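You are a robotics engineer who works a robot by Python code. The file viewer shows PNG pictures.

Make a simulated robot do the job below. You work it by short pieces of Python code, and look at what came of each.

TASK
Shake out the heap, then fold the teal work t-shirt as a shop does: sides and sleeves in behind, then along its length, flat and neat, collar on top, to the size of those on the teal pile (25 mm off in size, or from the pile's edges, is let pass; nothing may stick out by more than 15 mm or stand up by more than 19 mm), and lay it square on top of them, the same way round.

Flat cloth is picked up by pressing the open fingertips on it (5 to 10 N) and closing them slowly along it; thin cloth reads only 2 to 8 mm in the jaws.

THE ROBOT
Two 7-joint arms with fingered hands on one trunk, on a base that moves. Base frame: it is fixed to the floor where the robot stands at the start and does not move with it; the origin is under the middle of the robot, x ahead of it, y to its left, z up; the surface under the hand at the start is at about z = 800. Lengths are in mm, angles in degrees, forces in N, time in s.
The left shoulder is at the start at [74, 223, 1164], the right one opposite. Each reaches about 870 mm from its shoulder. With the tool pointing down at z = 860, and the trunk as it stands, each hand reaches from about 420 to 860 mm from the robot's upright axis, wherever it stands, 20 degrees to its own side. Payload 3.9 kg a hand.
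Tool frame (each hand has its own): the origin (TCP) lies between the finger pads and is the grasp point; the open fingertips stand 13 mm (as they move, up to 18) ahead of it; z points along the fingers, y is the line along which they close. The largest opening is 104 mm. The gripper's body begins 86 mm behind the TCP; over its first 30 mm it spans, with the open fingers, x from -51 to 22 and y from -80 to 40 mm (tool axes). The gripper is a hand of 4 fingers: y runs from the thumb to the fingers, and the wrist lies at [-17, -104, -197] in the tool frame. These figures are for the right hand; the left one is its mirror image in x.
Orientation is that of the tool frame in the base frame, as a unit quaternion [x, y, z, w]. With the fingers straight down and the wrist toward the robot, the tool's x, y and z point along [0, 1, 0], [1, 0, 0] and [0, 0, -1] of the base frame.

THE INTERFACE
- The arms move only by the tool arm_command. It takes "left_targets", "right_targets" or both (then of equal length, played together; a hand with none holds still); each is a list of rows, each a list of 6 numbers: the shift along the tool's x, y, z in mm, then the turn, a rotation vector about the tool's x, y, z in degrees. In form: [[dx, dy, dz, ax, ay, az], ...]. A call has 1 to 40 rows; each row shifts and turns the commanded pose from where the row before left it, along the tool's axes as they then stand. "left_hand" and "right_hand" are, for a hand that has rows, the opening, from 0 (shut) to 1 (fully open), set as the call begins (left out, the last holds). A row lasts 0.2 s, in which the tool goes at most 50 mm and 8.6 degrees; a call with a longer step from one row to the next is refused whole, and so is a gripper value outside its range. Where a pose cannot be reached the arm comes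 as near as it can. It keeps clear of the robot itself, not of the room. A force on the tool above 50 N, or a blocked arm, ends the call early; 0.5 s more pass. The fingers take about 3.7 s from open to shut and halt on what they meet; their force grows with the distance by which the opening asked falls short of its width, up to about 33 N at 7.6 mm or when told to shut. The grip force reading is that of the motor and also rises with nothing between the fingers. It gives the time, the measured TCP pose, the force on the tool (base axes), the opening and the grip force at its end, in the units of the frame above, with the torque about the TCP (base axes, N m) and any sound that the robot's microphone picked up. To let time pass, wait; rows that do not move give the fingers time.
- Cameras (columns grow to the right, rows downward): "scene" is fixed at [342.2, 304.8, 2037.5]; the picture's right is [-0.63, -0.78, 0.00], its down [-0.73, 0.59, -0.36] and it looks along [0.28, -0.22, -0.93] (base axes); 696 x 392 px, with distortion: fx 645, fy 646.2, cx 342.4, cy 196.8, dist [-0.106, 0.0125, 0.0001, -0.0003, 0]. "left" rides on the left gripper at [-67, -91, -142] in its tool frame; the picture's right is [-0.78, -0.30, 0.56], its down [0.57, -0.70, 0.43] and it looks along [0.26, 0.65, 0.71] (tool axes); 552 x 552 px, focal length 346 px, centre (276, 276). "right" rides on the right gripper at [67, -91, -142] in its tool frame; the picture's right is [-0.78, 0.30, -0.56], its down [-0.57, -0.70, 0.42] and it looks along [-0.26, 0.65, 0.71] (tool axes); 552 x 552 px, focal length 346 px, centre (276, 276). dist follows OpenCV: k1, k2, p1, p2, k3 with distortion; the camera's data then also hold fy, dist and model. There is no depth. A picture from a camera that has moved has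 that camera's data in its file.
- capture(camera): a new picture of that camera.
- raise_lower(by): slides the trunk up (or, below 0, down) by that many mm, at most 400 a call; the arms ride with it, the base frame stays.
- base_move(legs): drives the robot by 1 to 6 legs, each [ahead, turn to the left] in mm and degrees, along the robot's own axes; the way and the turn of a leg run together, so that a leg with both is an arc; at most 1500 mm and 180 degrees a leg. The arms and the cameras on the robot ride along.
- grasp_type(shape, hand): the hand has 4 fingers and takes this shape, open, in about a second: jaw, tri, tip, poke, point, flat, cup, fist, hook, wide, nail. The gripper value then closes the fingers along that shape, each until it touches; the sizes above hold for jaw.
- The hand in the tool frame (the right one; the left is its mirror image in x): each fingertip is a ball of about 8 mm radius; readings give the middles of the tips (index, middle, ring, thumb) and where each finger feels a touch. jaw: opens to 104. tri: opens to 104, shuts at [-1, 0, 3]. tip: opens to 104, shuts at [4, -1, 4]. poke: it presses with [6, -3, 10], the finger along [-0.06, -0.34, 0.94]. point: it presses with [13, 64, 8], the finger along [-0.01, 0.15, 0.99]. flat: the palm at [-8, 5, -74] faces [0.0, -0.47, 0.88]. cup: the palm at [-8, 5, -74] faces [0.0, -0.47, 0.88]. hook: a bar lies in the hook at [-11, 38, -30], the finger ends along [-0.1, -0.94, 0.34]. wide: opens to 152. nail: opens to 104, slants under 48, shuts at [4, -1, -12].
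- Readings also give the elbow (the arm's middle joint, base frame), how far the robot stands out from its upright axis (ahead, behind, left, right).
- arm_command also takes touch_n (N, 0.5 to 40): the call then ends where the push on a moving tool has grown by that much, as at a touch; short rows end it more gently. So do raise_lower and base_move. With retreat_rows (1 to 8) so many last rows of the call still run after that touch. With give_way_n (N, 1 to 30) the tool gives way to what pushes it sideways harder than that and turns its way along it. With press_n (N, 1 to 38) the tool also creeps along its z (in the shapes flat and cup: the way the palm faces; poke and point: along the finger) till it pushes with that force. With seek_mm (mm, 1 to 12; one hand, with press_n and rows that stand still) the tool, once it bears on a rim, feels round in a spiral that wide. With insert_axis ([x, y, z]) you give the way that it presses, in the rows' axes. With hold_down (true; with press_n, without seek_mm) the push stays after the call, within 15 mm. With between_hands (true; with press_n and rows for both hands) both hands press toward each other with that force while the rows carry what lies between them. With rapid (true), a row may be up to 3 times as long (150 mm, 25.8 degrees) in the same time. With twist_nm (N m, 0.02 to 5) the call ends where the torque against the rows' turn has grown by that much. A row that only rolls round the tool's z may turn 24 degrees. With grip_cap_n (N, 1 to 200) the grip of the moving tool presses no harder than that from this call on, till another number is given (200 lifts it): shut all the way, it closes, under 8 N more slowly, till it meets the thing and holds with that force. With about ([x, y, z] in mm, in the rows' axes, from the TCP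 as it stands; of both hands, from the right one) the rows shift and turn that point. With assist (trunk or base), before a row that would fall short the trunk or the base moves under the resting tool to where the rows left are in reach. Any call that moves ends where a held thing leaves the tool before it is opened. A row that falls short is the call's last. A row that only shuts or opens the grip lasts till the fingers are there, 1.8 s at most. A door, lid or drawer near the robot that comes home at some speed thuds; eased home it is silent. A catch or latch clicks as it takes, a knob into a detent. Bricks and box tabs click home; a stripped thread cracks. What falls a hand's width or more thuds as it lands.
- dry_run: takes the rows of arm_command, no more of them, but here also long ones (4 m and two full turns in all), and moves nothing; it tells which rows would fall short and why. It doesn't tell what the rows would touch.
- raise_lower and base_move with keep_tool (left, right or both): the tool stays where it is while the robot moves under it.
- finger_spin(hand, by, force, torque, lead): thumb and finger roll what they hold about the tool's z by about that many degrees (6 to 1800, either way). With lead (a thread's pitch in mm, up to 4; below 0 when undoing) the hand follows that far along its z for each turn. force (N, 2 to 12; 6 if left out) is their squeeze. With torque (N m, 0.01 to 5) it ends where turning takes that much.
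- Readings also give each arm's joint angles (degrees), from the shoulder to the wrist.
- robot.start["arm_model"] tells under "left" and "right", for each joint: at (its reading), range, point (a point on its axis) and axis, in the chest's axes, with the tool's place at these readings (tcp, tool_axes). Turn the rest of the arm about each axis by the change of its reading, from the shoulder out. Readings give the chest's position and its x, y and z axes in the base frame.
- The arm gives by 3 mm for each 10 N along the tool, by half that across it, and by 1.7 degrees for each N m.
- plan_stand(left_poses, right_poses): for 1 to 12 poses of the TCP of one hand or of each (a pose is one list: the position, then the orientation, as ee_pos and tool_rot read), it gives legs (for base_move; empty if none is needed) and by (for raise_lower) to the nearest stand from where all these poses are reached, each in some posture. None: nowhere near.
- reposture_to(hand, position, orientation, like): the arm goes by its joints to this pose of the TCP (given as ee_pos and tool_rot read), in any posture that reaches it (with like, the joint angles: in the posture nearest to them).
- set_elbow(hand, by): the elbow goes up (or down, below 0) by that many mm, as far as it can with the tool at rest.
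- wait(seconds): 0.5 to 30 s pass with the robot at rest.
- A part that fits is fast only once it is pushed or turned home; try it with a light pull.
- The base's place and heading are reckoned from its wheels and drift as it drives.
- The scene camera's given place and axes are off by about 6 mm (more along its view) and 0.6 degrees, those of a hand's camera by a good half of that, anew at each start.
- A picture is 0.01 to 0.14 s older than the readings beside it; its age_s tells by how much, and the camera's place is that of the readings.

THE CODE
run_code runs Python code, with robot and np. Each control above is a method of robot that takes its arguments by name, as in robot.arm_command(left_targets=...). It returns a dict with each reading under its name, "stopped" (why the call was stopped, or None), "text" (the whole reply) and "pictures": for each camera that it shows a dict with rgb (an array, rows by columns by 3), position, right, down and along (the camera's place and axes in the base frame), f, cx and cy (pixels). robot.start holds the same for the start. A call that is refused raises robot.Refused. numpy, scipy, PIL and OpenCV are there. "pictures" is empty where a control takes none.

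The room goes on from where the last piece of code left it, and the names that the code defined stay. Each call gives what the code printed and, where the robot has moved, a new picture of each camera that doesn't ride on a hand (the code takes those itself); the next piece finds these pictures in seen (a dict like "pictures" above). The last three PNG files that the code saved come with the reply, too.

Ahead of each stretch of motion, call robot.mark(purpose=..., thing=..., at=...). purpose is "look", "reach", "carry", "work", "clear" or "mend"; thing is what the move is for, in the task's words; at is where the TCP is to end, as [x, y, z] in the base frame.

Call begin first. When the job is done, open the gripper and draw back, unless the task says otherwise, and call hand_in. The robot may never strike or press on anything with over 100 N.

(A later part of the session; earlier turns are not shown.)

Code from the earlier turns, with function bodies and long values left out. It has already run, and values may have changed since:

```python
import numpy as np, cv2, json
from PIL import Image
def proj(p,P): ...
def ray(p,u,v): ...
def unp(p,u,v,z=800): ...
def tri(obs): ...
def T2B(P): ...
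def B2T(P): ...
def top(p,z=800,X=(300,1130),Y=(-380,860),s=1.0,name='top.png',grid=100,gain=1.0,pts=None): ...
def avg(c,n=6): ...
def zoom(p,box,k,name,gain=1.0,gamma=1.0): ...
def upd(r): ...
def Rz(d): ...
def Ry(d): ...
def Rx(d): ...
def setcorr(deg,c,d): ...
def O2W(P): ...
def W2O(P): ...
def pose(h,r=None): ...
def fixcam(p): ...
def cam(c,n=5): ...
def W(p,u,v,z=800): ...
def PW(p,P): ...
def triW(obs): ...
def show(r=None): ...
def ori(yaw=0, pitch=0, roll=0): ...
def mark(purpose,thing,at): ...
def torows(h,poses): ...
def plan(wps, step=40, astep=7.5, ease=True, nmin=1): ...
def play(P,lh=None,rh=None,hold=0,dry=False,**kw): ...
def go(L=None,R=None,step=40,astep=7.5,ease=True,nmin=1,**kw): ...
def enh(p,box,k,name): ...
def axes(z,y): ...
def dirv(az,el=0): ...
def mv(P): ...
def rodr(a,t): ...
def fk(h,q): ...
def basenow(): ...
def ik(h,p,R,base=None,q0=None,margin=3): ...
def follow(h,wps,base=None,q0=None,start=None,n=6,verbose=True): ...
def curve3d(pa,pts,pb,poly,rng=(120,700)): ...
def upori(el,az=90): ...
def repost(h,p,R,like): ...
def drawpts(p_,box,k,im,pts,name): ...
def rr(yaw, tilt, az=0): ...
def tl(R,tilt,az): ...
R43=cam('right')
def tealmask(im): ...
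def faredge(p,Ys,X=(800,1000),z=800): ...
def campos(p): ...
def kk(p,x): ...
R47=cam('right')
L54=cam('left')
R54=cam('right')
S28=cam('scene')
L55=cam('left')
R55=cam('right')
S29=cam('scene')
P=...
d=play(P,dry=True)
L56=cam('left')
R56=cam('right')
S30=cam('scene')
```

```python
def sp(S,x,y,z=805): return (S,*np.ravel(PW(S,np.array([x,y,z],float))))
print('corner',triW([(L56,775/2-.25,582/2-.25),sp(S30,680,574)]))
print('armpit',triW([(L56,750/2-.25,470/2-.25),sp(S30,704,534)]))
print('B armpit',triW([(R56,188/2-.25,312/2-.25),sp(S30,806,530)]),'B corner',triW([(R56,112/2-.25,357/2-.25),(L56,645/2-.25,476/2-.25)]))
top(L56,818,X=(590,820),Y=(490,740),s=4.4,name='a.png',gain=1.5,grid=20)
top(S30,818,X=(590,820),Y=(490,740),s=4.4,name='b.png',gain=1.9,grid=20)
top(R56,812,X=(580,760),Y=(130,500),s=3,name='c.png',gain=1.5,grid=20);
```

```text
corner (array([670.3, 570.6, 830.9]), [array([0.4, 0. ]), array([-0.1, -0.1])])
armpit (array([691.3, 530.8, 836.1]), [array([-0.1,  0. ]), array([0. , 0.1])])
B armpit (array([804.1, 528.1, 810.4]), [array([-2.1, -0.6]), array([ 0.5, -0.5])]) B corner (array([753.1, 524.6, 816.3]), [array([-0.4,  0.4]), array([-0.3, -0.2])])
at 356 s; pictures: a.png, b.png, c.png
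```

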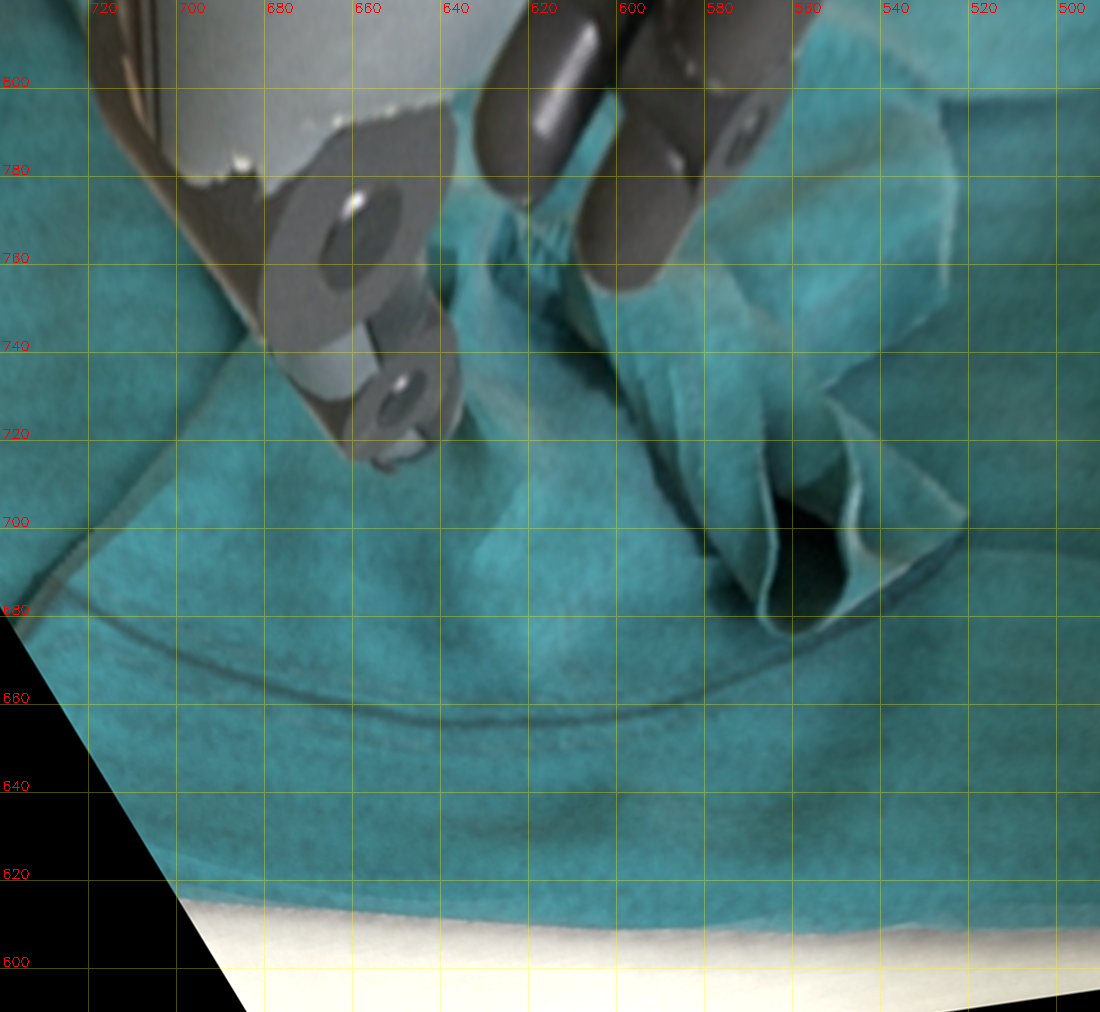

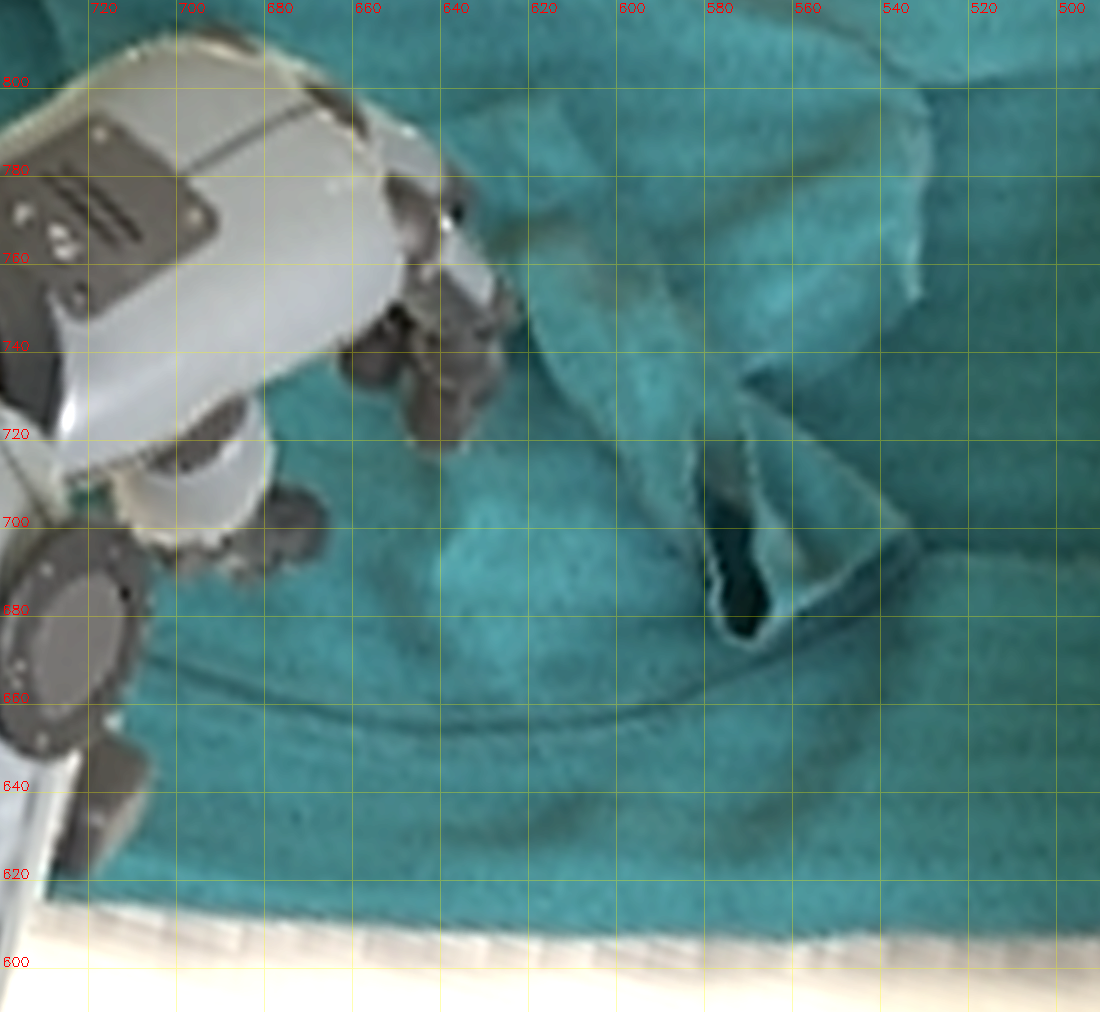

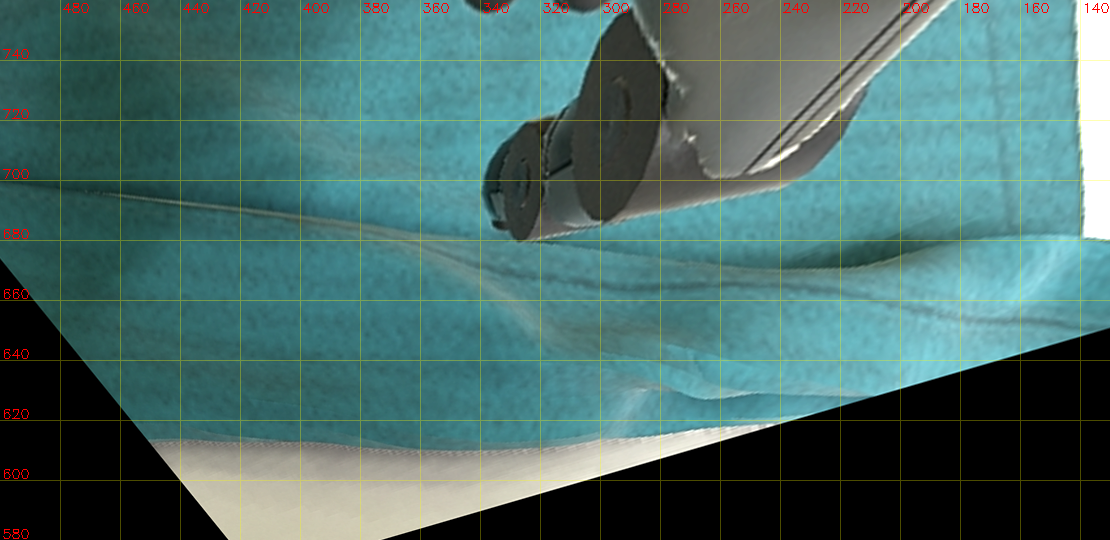

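```python
Rr=ori(-48,-10)
P=plan({'left':[((660,592,862),Rr)]},step=20)
d=play(P,dry=True)
if 'every row' in d['text']:
    mark('reach','curled cuff of the near sleeve',(660,592,862));r=play(P,lh=0.1);show()
L57=cam('left');enh(L57,(200,150,552,502),3,'a.png');enh(L56,(200,150,552,502),3,'b.png');print(r['left_fingertips'])
```

```text
every row is in reach
left fingertips at the last pose, as now bent (base frame): [[847.0, 305.0, 855.0], [864.0, 312.0, 855.0], [883.0, 319.0, 859.0], [841.0, 343.0, 863.0]]
t 357.6 stopped None
left [660.1 591.4 862.6] z [-0.12  0.12 -0.99] y [ 0.66 -0.73 -0.17] F [-0.1 -0.   0. ] w 11.3 gf 0.0 q [21, 42, -15, 108, 57, -86, -13]
right [667.9 360.6 895.4] z [ 0.15 -0.   -0.99] y [ 0.99 -0.    0.15] F [-0.1 -0.6  0. ] w 23.3 gf 0.1 q [39, 25, -54, 109, 5, -87, 66]
base [ 94.4 366.4] -1.9 chest z 1161.7
[[-7.4, 13.5, 4.4], [10.8, 13.0, 4.5], [30.7, 13.9, -0.1], [-0.7, -13.4, 3.4]]
at 358 s; pictures: scene, a.png, b.png
```

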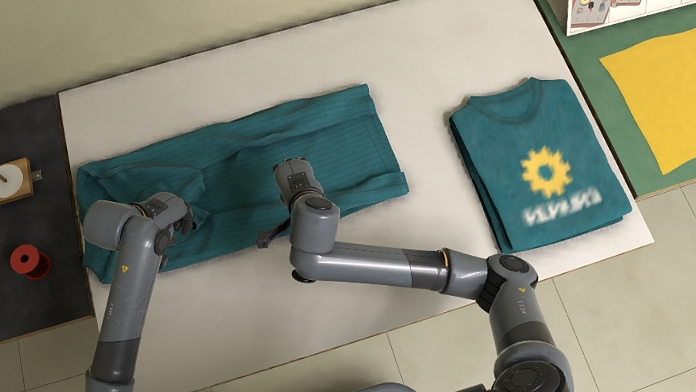

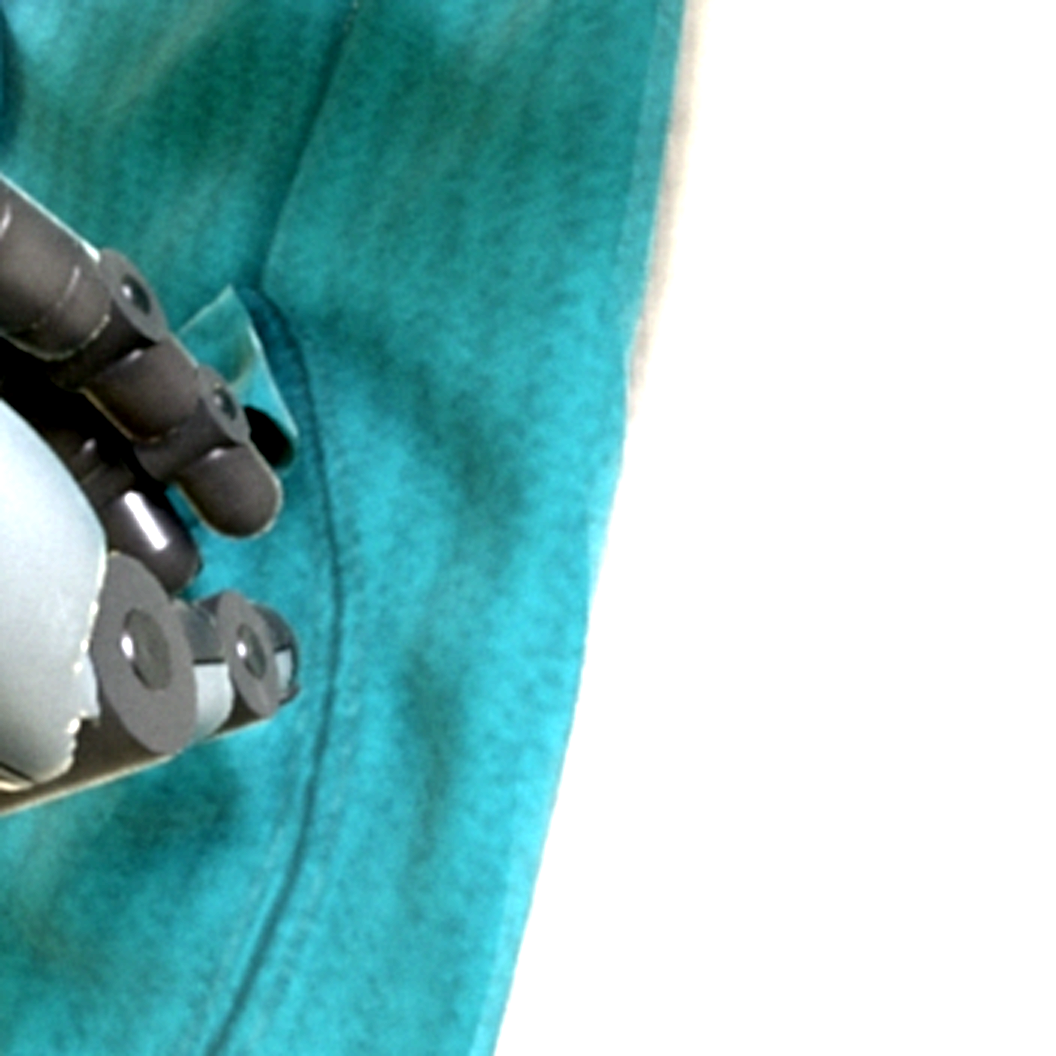

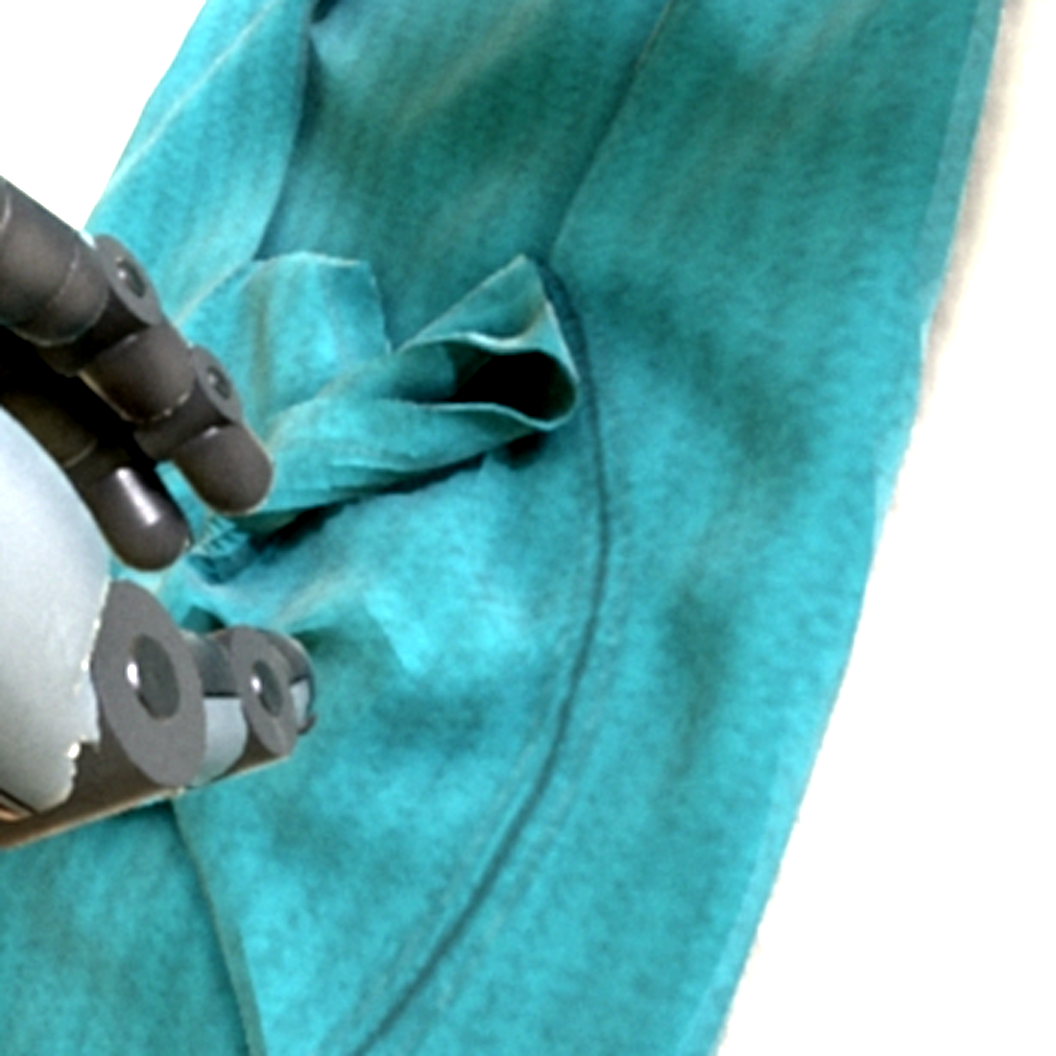

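```python
def b3(p,x,y,box=(200,150),k=3): return (p,box[0]+(x+.5)/k-.5,box[1]+(y+.5)/k-.5)
print('armpit top',triW([b3(L57,231,285),b3(L56,524,255)]))
print('armpit base',triW([b3(L57,260,283),b3(L56,553,260)]))
print('corner',triW([b3(L57,298,440),b3(L56,579,392)]))
print(campos(L56),campos(L57))
# plane-sweep: height of the flap from texture
def sweep(p1,p2,x,y,w=14,zs=np.arange(798,850,1.)):
    best=[]
    for z in zs:
        a=top(p1,z,X=(x-w,x+w),Y=(y-w,y+w),s=2,name=None,grid=0)[...,1].astype(float);b=top(p2,z,X=(x-w,x+w),Y=(y-w,y+w),s=2,name=None,grid=0)[...,1].astype(float)
        a=a-cv2.GaussianBlur(a,(0,0),8);b=b-cv2.GaussianBlur(b,(0,0),8)
        a=cv2.GaussianBlur(a,(0,0),1.2);b=cv2.GaussianBlur(b,(0,0),1.2)
        best.append((a*b).sum()/np.sqrt((a*a).sum()*(b*b).sum()+1e-9))
    i=int(np.argmax(best));return zs[i],round(best[i],2)
for x,y in [(635,560),(635,600),(655,600),(658,630),(640,520),(660,520),(690,490),(660,470),(635,650)]: print(x,y,sweep(L56,L57,x,y))
```

```text
armpit top (array([698.3, 524.8, 827. ]), [array([1.4, 0.8]), array([-1.1, -0.8])])
armpit base (array([694.3, 521.7, 820.5]), [array([1.9, 1.1]), array([-1.6, -1.2])])
corner (array([675.6, 557.5, 820. ]), [array([1.4, 0.7]), array([-1.2, -0.8])])
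[ 568.00990286  649.44289216 1038.3       ] [ 567.44266772  595.74151188 1018.7       ]
635 560 (np.float64(816.0), np.float64(0.71))
635 600 (np.float64(815.0), np.float64(0.71))
655 600 (np.float64(826.0), np.float64(0.45))
658 630 (np.float64(822.0), np.float64(0.44))
640 520 (np.float64(840.0), np.float64(0.58))
660 520 (np.float64(834.0), np.float64(0.55))
690 490 (np.float64(839.0), np.float64(0.57))
660 470 (np.float64(842.0), np.float64(0.56))
635 650 (np.float64(811.0), np.float64(0.49))
at 358 s; pictures: none, as the robot has not moved
```

```python
wps=[((659,588,840),Rr),((659,587,827),Rr),((671,574,827),Rr),((684,560,838),Rr),((700,541,850),Rr),((718,520,847),Rr),((738,498,836),Rr),((748,490,845),Rr),((735,510,895),ori(-44,0))]
P=plan({'left':wps},step=11)
# the right hand draws back a little to leave room
d=play(P,dry=True)
pr,Rr_=pose('right');print(pr)
```

```text
every row is in reach
left fingertips at the last pose, as now bent (base frame): [[887.0, 206.0, 890.0], [905.0, 214.0, 890.0], [923.0, 221.0, 894.0], [883.0, 234.0, 891.0]]
[667.89468365 360.58666397 895.4       ]
at 358 s; pictures: scene
```

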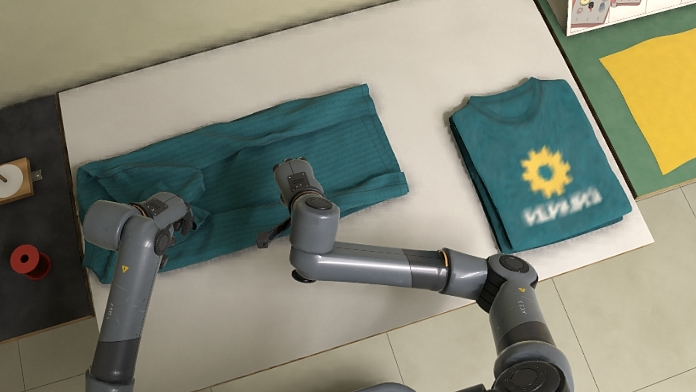

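```python
wps[-1]=((735,560,905),ori(-40,4));wps.insert(-1,((748,500,872),ori(-46,-5)))
P=plan({'left':wps},step=12)
mark('work','curled cuff of the near sleeve',wps[-1][0]);r=play(P);show()
L58=cam('left');enh(L58,(100,100,552,552),2.4,'a.png')
R58=cam('right');enh(R58,(0,0,552,552),2,'b.png')
S31=cam('scene');top(S31,805,X=(520,950),Y=(80,830),s=1.6,name='c.png',gain=1.6,grid=50);
```

```text
t 363.0 stopped None
left [735.  560.1 905. ] z [ 0.06 -0.04 -1.  ] y [ 0.76 -0.64  0.07] F [-0.2 -0.2 -0.2] w 12.0 gf 0.1 q [27, 37, -14, 102, 52, -75, -9]
right [667.9 360.5 895.3] z [ 0.15 -0.   -0.99] y [ 0.99 -0.    0.15] F [-0.  -0.2  0.4] w 23.3 gf 0.0 q [39, 25, -54, 109, 5, -87, 66]
base [ 94.4 366.4] -1.9 chest z 1161.7
at 363 s; pictures: scene, a.png, b.png, c.png
```

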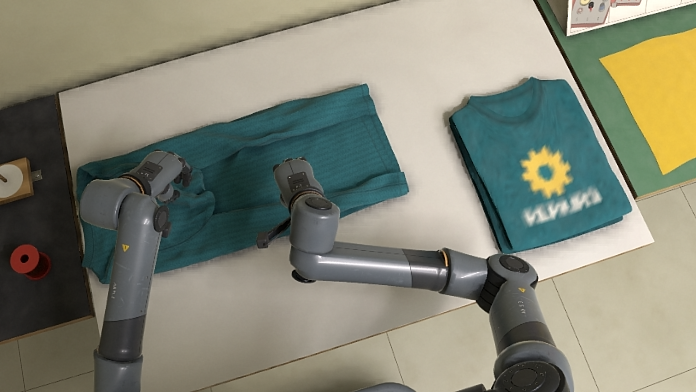

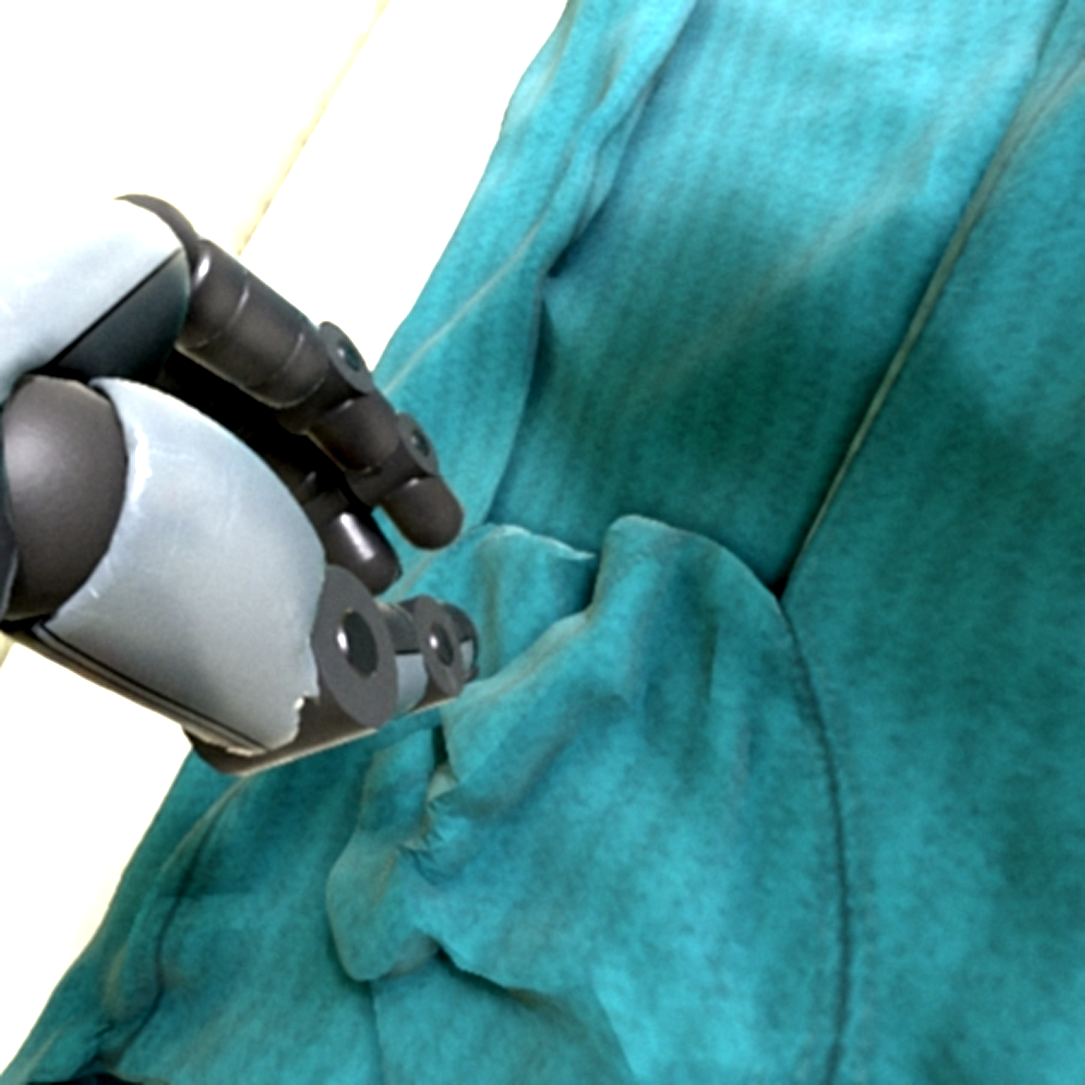

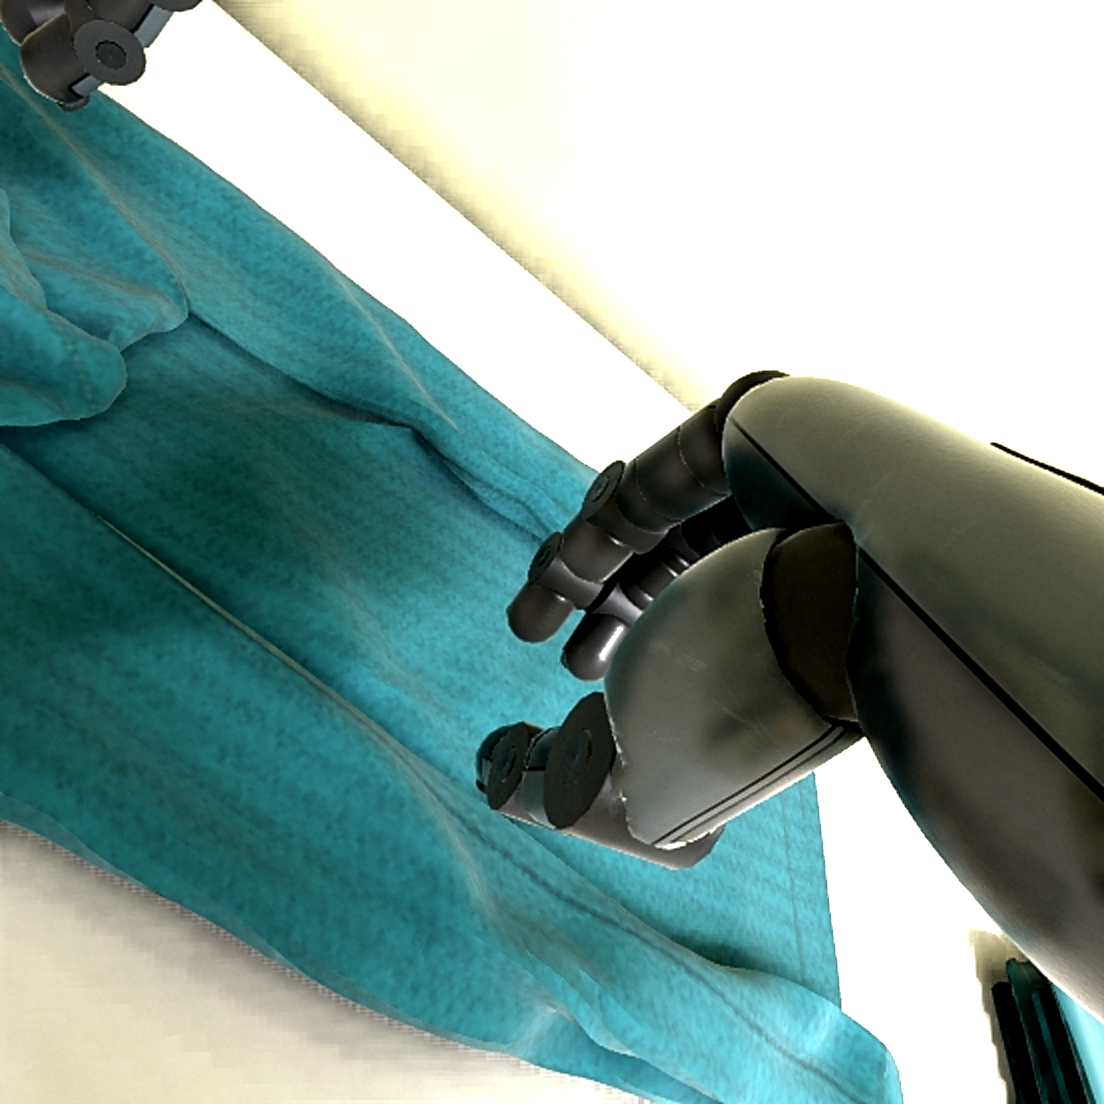

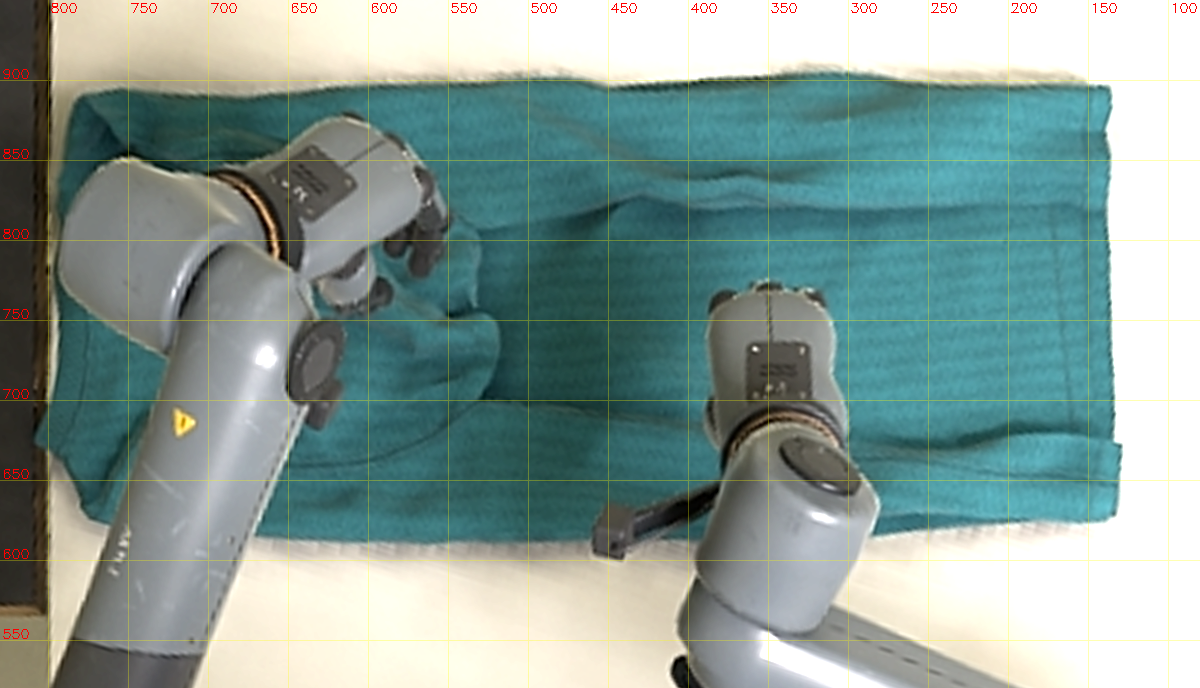

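```python
ims=[]
for p_ in (L58,R58,S31):
    ims.append(top(p_,815,X=(590,740),Y=(280,560),s=3.5,name=None,gain=1.7,grid=20))
Image.fromarray(np.vstack(ims)[:, :]).save('a.png');print(campos(L58),campos(R58))
```

```text
[ 613.85200776  573.25633548 1040.        ] [ 556.52320076  427.92671742 1022.9       ]
at 363 s; pictures: a.png
```

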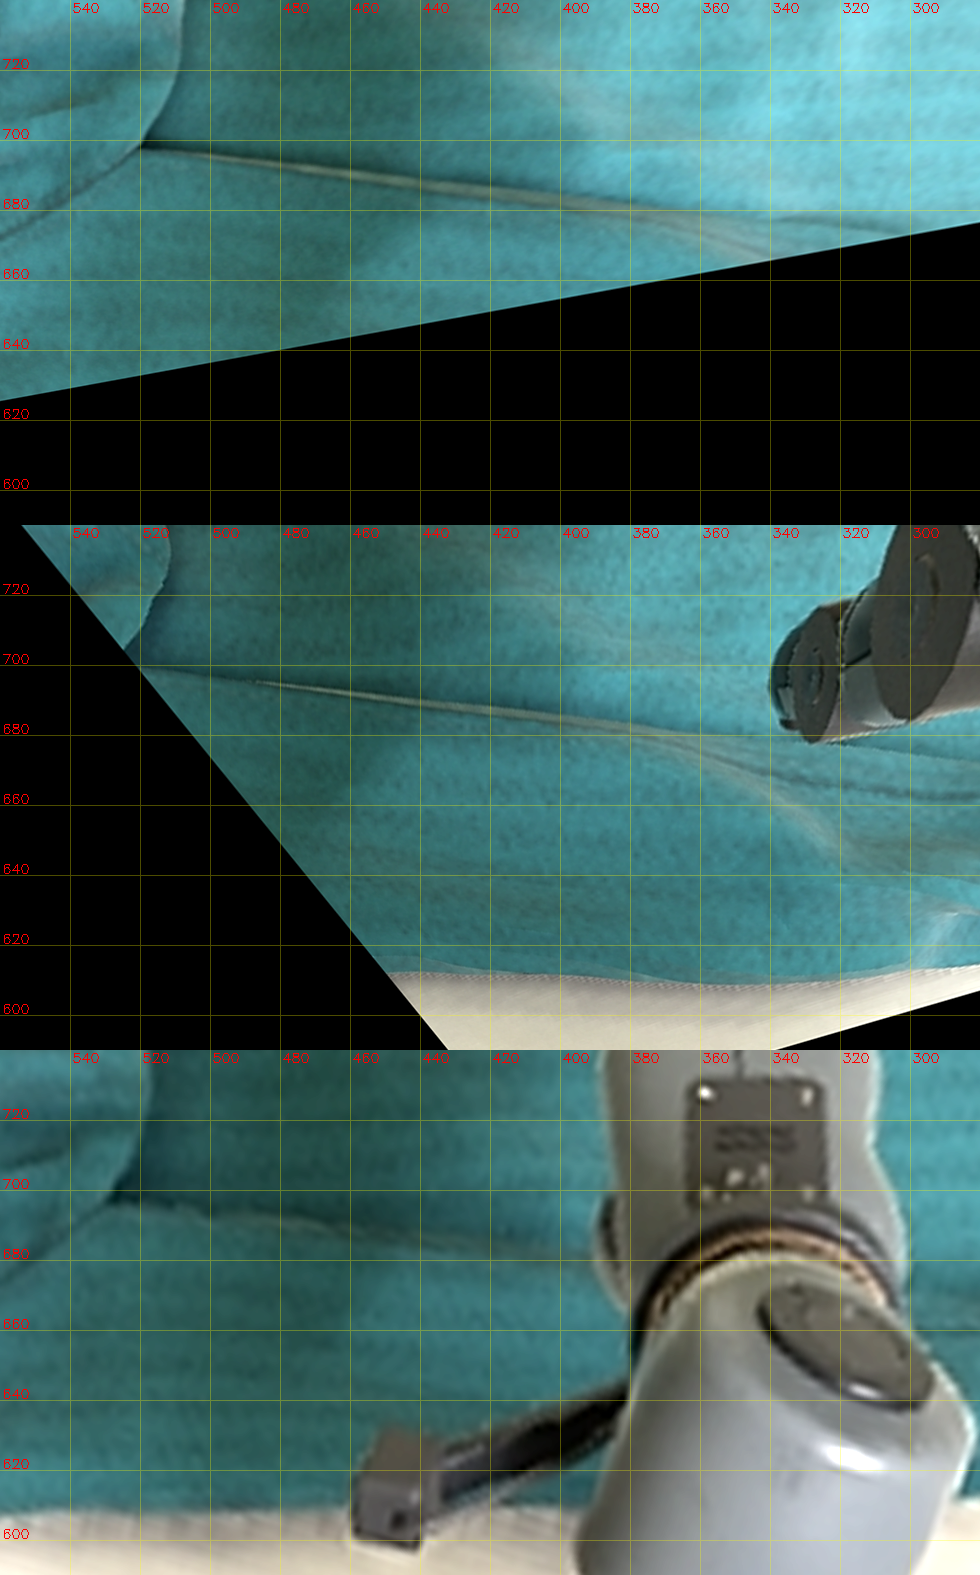

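```python
top(S31,830,X=(390,830),Y=(-340,60),s=2.6,name='a.png',gain=1.3,grid=20)
top(R43,830,X=(560,830),Y=(-260,60),s=3.5,name='b.png',gain=1.3,grid=20)
enh(R47,(340,380,552,552),5,'c.png');
```

```text
at 363 s; pictures: a.png, b.png, c.png
```

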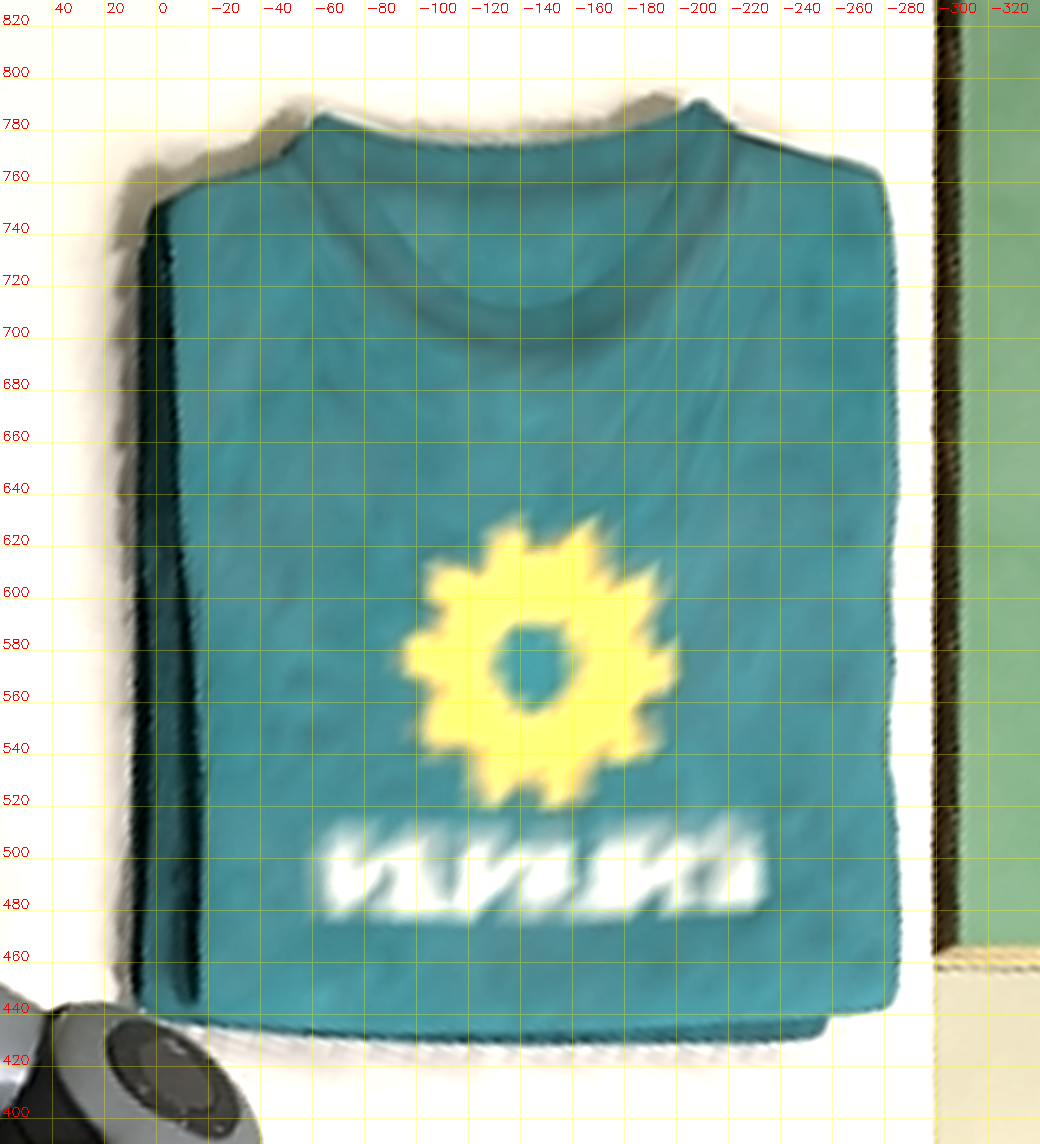

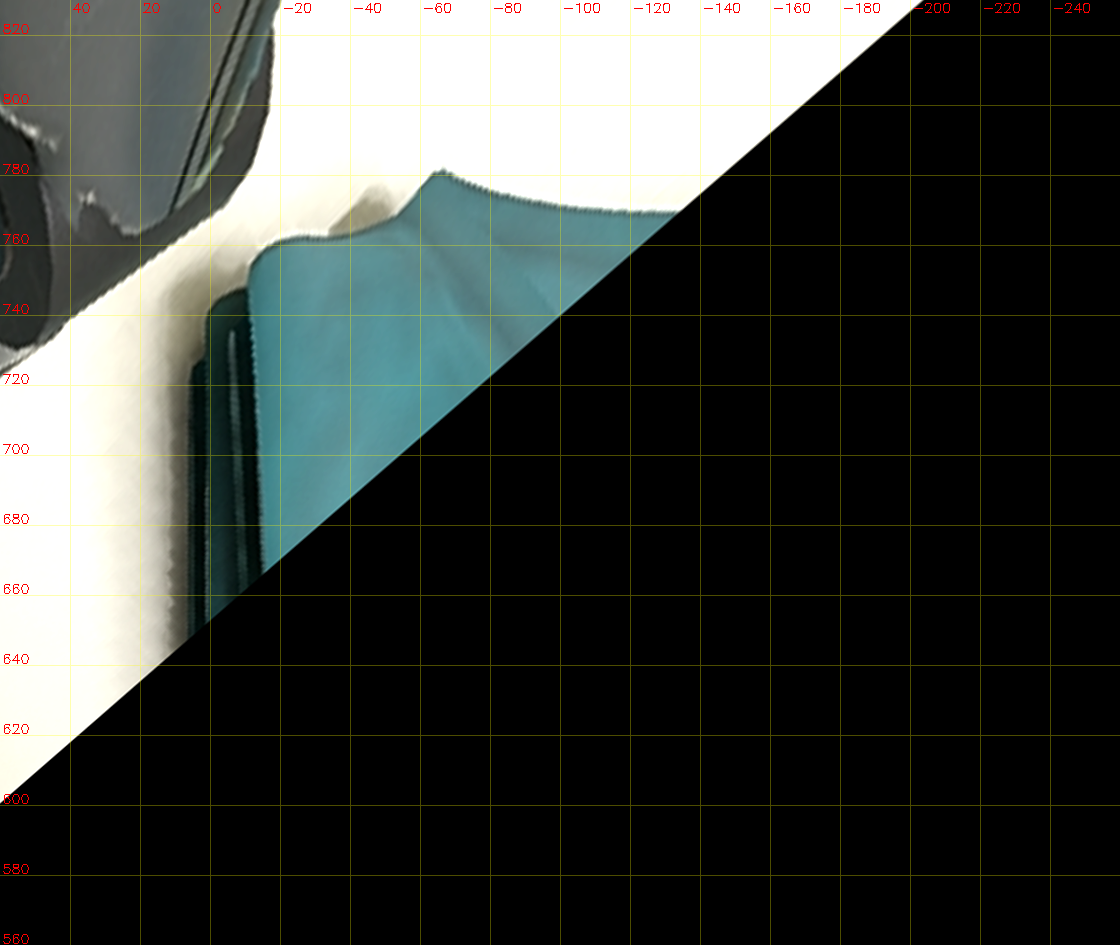

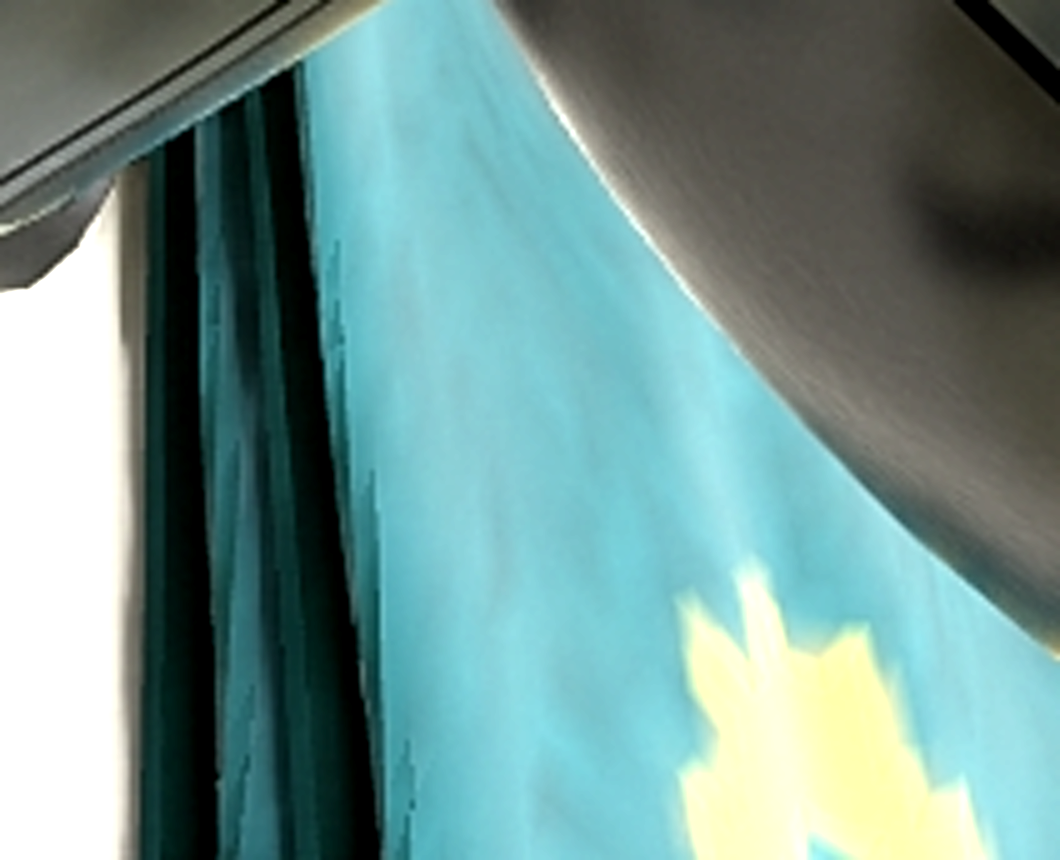

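```python
Rq=ori(0,-7)
P=plan({'right':[((678,405,868),ori(0,0)),((680,418,840),Rq)]},step=14)
d=play(P,dry=True)
if 'every row' in d['text']:
    mark('reach','near side flap of the t-shirt',(680,418,822))
    r=play(P,rh=0.3)
    r=go(R=[((680,418,821.5),Rq)],step=8,touch_n=2.5);show()
    R59=cam('right');enh(R59,(80,200,400,520),3.4,'a.png')
```

```text
every row is in reach
right fingertips at the last pose, as now bent (base frame): [[825.0, 156.0, 834.0], [818.0, 138.0, 834.0], [812.0, 119.0, 838.0], [786.0, 161.0, 840.0]]
t 366.2 stopped None
left [735.  560.  904.6] z [ 0.06 -0.04 -1.  ] y [ 0.76 -0.64  0.07] F [-0.3 -0.  -0.1] w 12.0 gf 0.0 q [27, 37, -14, 102, 52, -75, -9]
right [679.7 417.6 822. ] z [-0.13 -0.   -0.99] y [ 0.99  0.   -0.13] F [0.1 0.  0.4] w 30.4 gf 0.0 q [46, 12, -55, 86, 18, -85, 64]
base [ 94.4 366.4] -1.9 chest z 1161.1
at 366 s; pictures: scene, a.png
```

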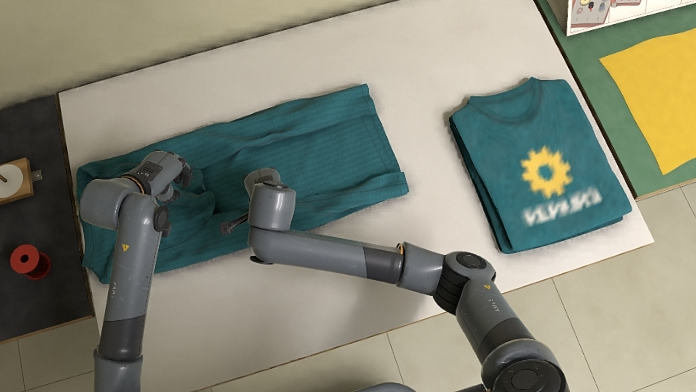

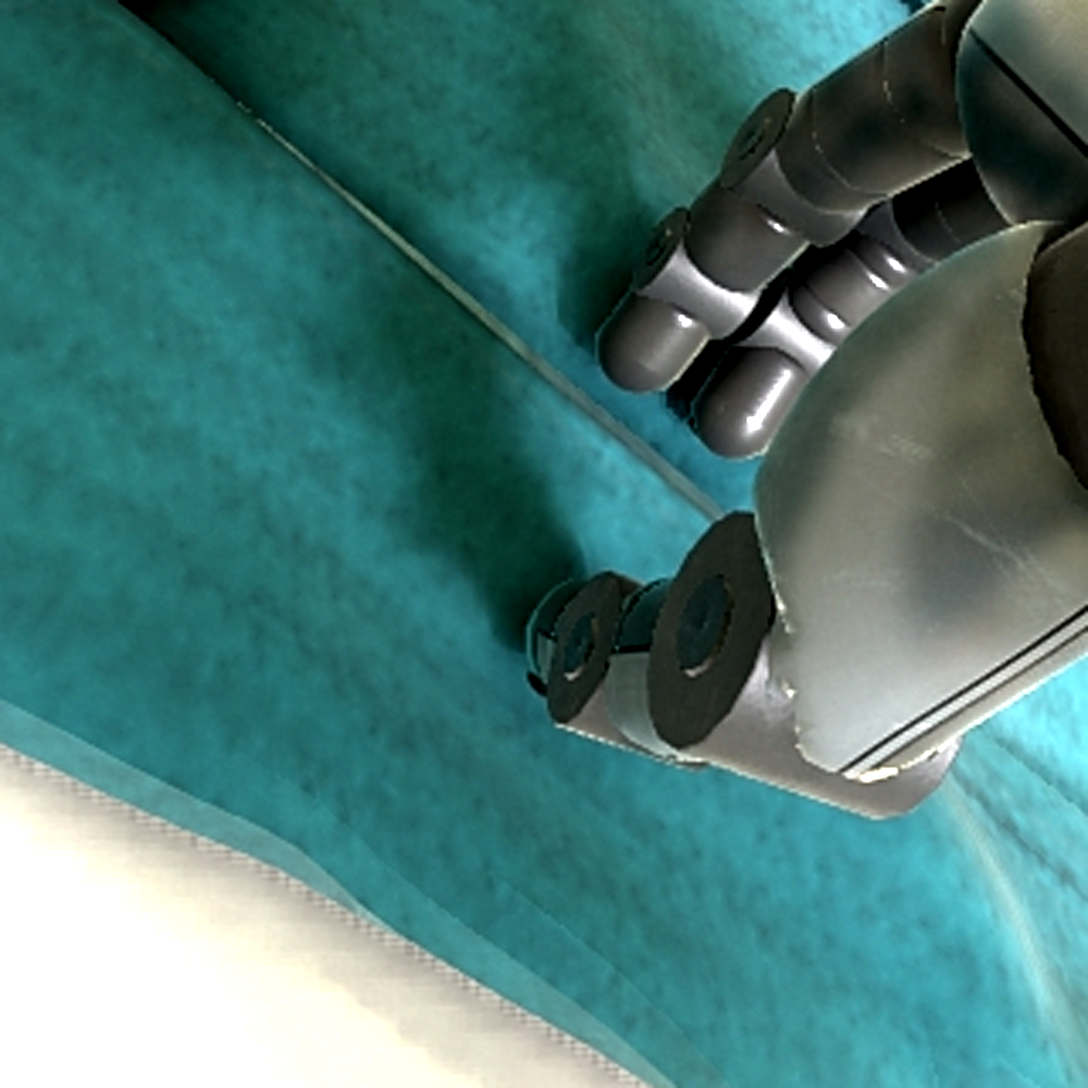

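```python
p,R=pose('right')
r=play({'right':[(p+np.array([-s,0,-dz]),R) for s,dz in ((0,2),(1.5,3),(3,3.5),(4.5,4),(6,4),(6,4))]},rh=0.0)
r=upd(robot.wait(seconds=0.5));show();print(r['right_fingertips'])
R60=cam('right');enh(R60,(80,200,400,520),3.4,'a.png')
if r['right_grip_force']>15:
    mark('work','near side flap of the t-shirt',(690,418,828))
    r=go(R=[((677,418,828),Rq),((690,418,829),ori(0,-16))],step=8,astep=4);show()
    R61=cam('right');enh(R61,(0,100,452,552),2.4,'b.png')
    S32=cam('scene');top(S32,805,X=(520,950),Y=(80,830),s=1.6,name='c.png',gain=1.6,grid=50)
```

```text
t 368.4 stopped None
left [734.9 560.1 904.6] z [ 0.06 -0.04 -1.  ] y [ 0.76 -0.64  0.07] F [-0.3 -0.  -0.1] w 12.0 gf 0.1 q [27, 37, -14, 102, 52, -75, -9]
right [673.9 418.  817.7] z [-0.13 -0.   -0.99] y [ 0.99  0.   -0.13] F [0.3 0.  0.9] w 0.0 gf 33.1 q [45, 13, -56, 88, 17, -85, 64]
base [ 94.4 366.4] -1.9 chest z 1161.1
[[5.7, -3.0, 1.5], [-10.9, 4.0, 6.5], [-29.5, -0.5, -0.3], [-2.8, -3.9, 2.3]]
t 371.0 stopped None
left [734.8 560.1 904.6] z [ 0.06 -0.04 -1.  ] y [ 0.76 -0.64  0.07] F [-0.3 -0.  -0.4] w 12.0 gf 0.0 q [27, 37, -14, 102, 52, -75, -9]
right [689.5 417.4 829.7] z [-0.27  0.01 -0.96] y [ 0.96 -0.   -0.27] F [-0.   0.3  0.2] w 0.0 gf 33.7 q [53, 12, -54, 79, 31, -87, 61]
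base [ 94.4 366.4] -1.9 chest z 1161.4
at 373 s; pictures: scene, a.png, b.png, c.png
```

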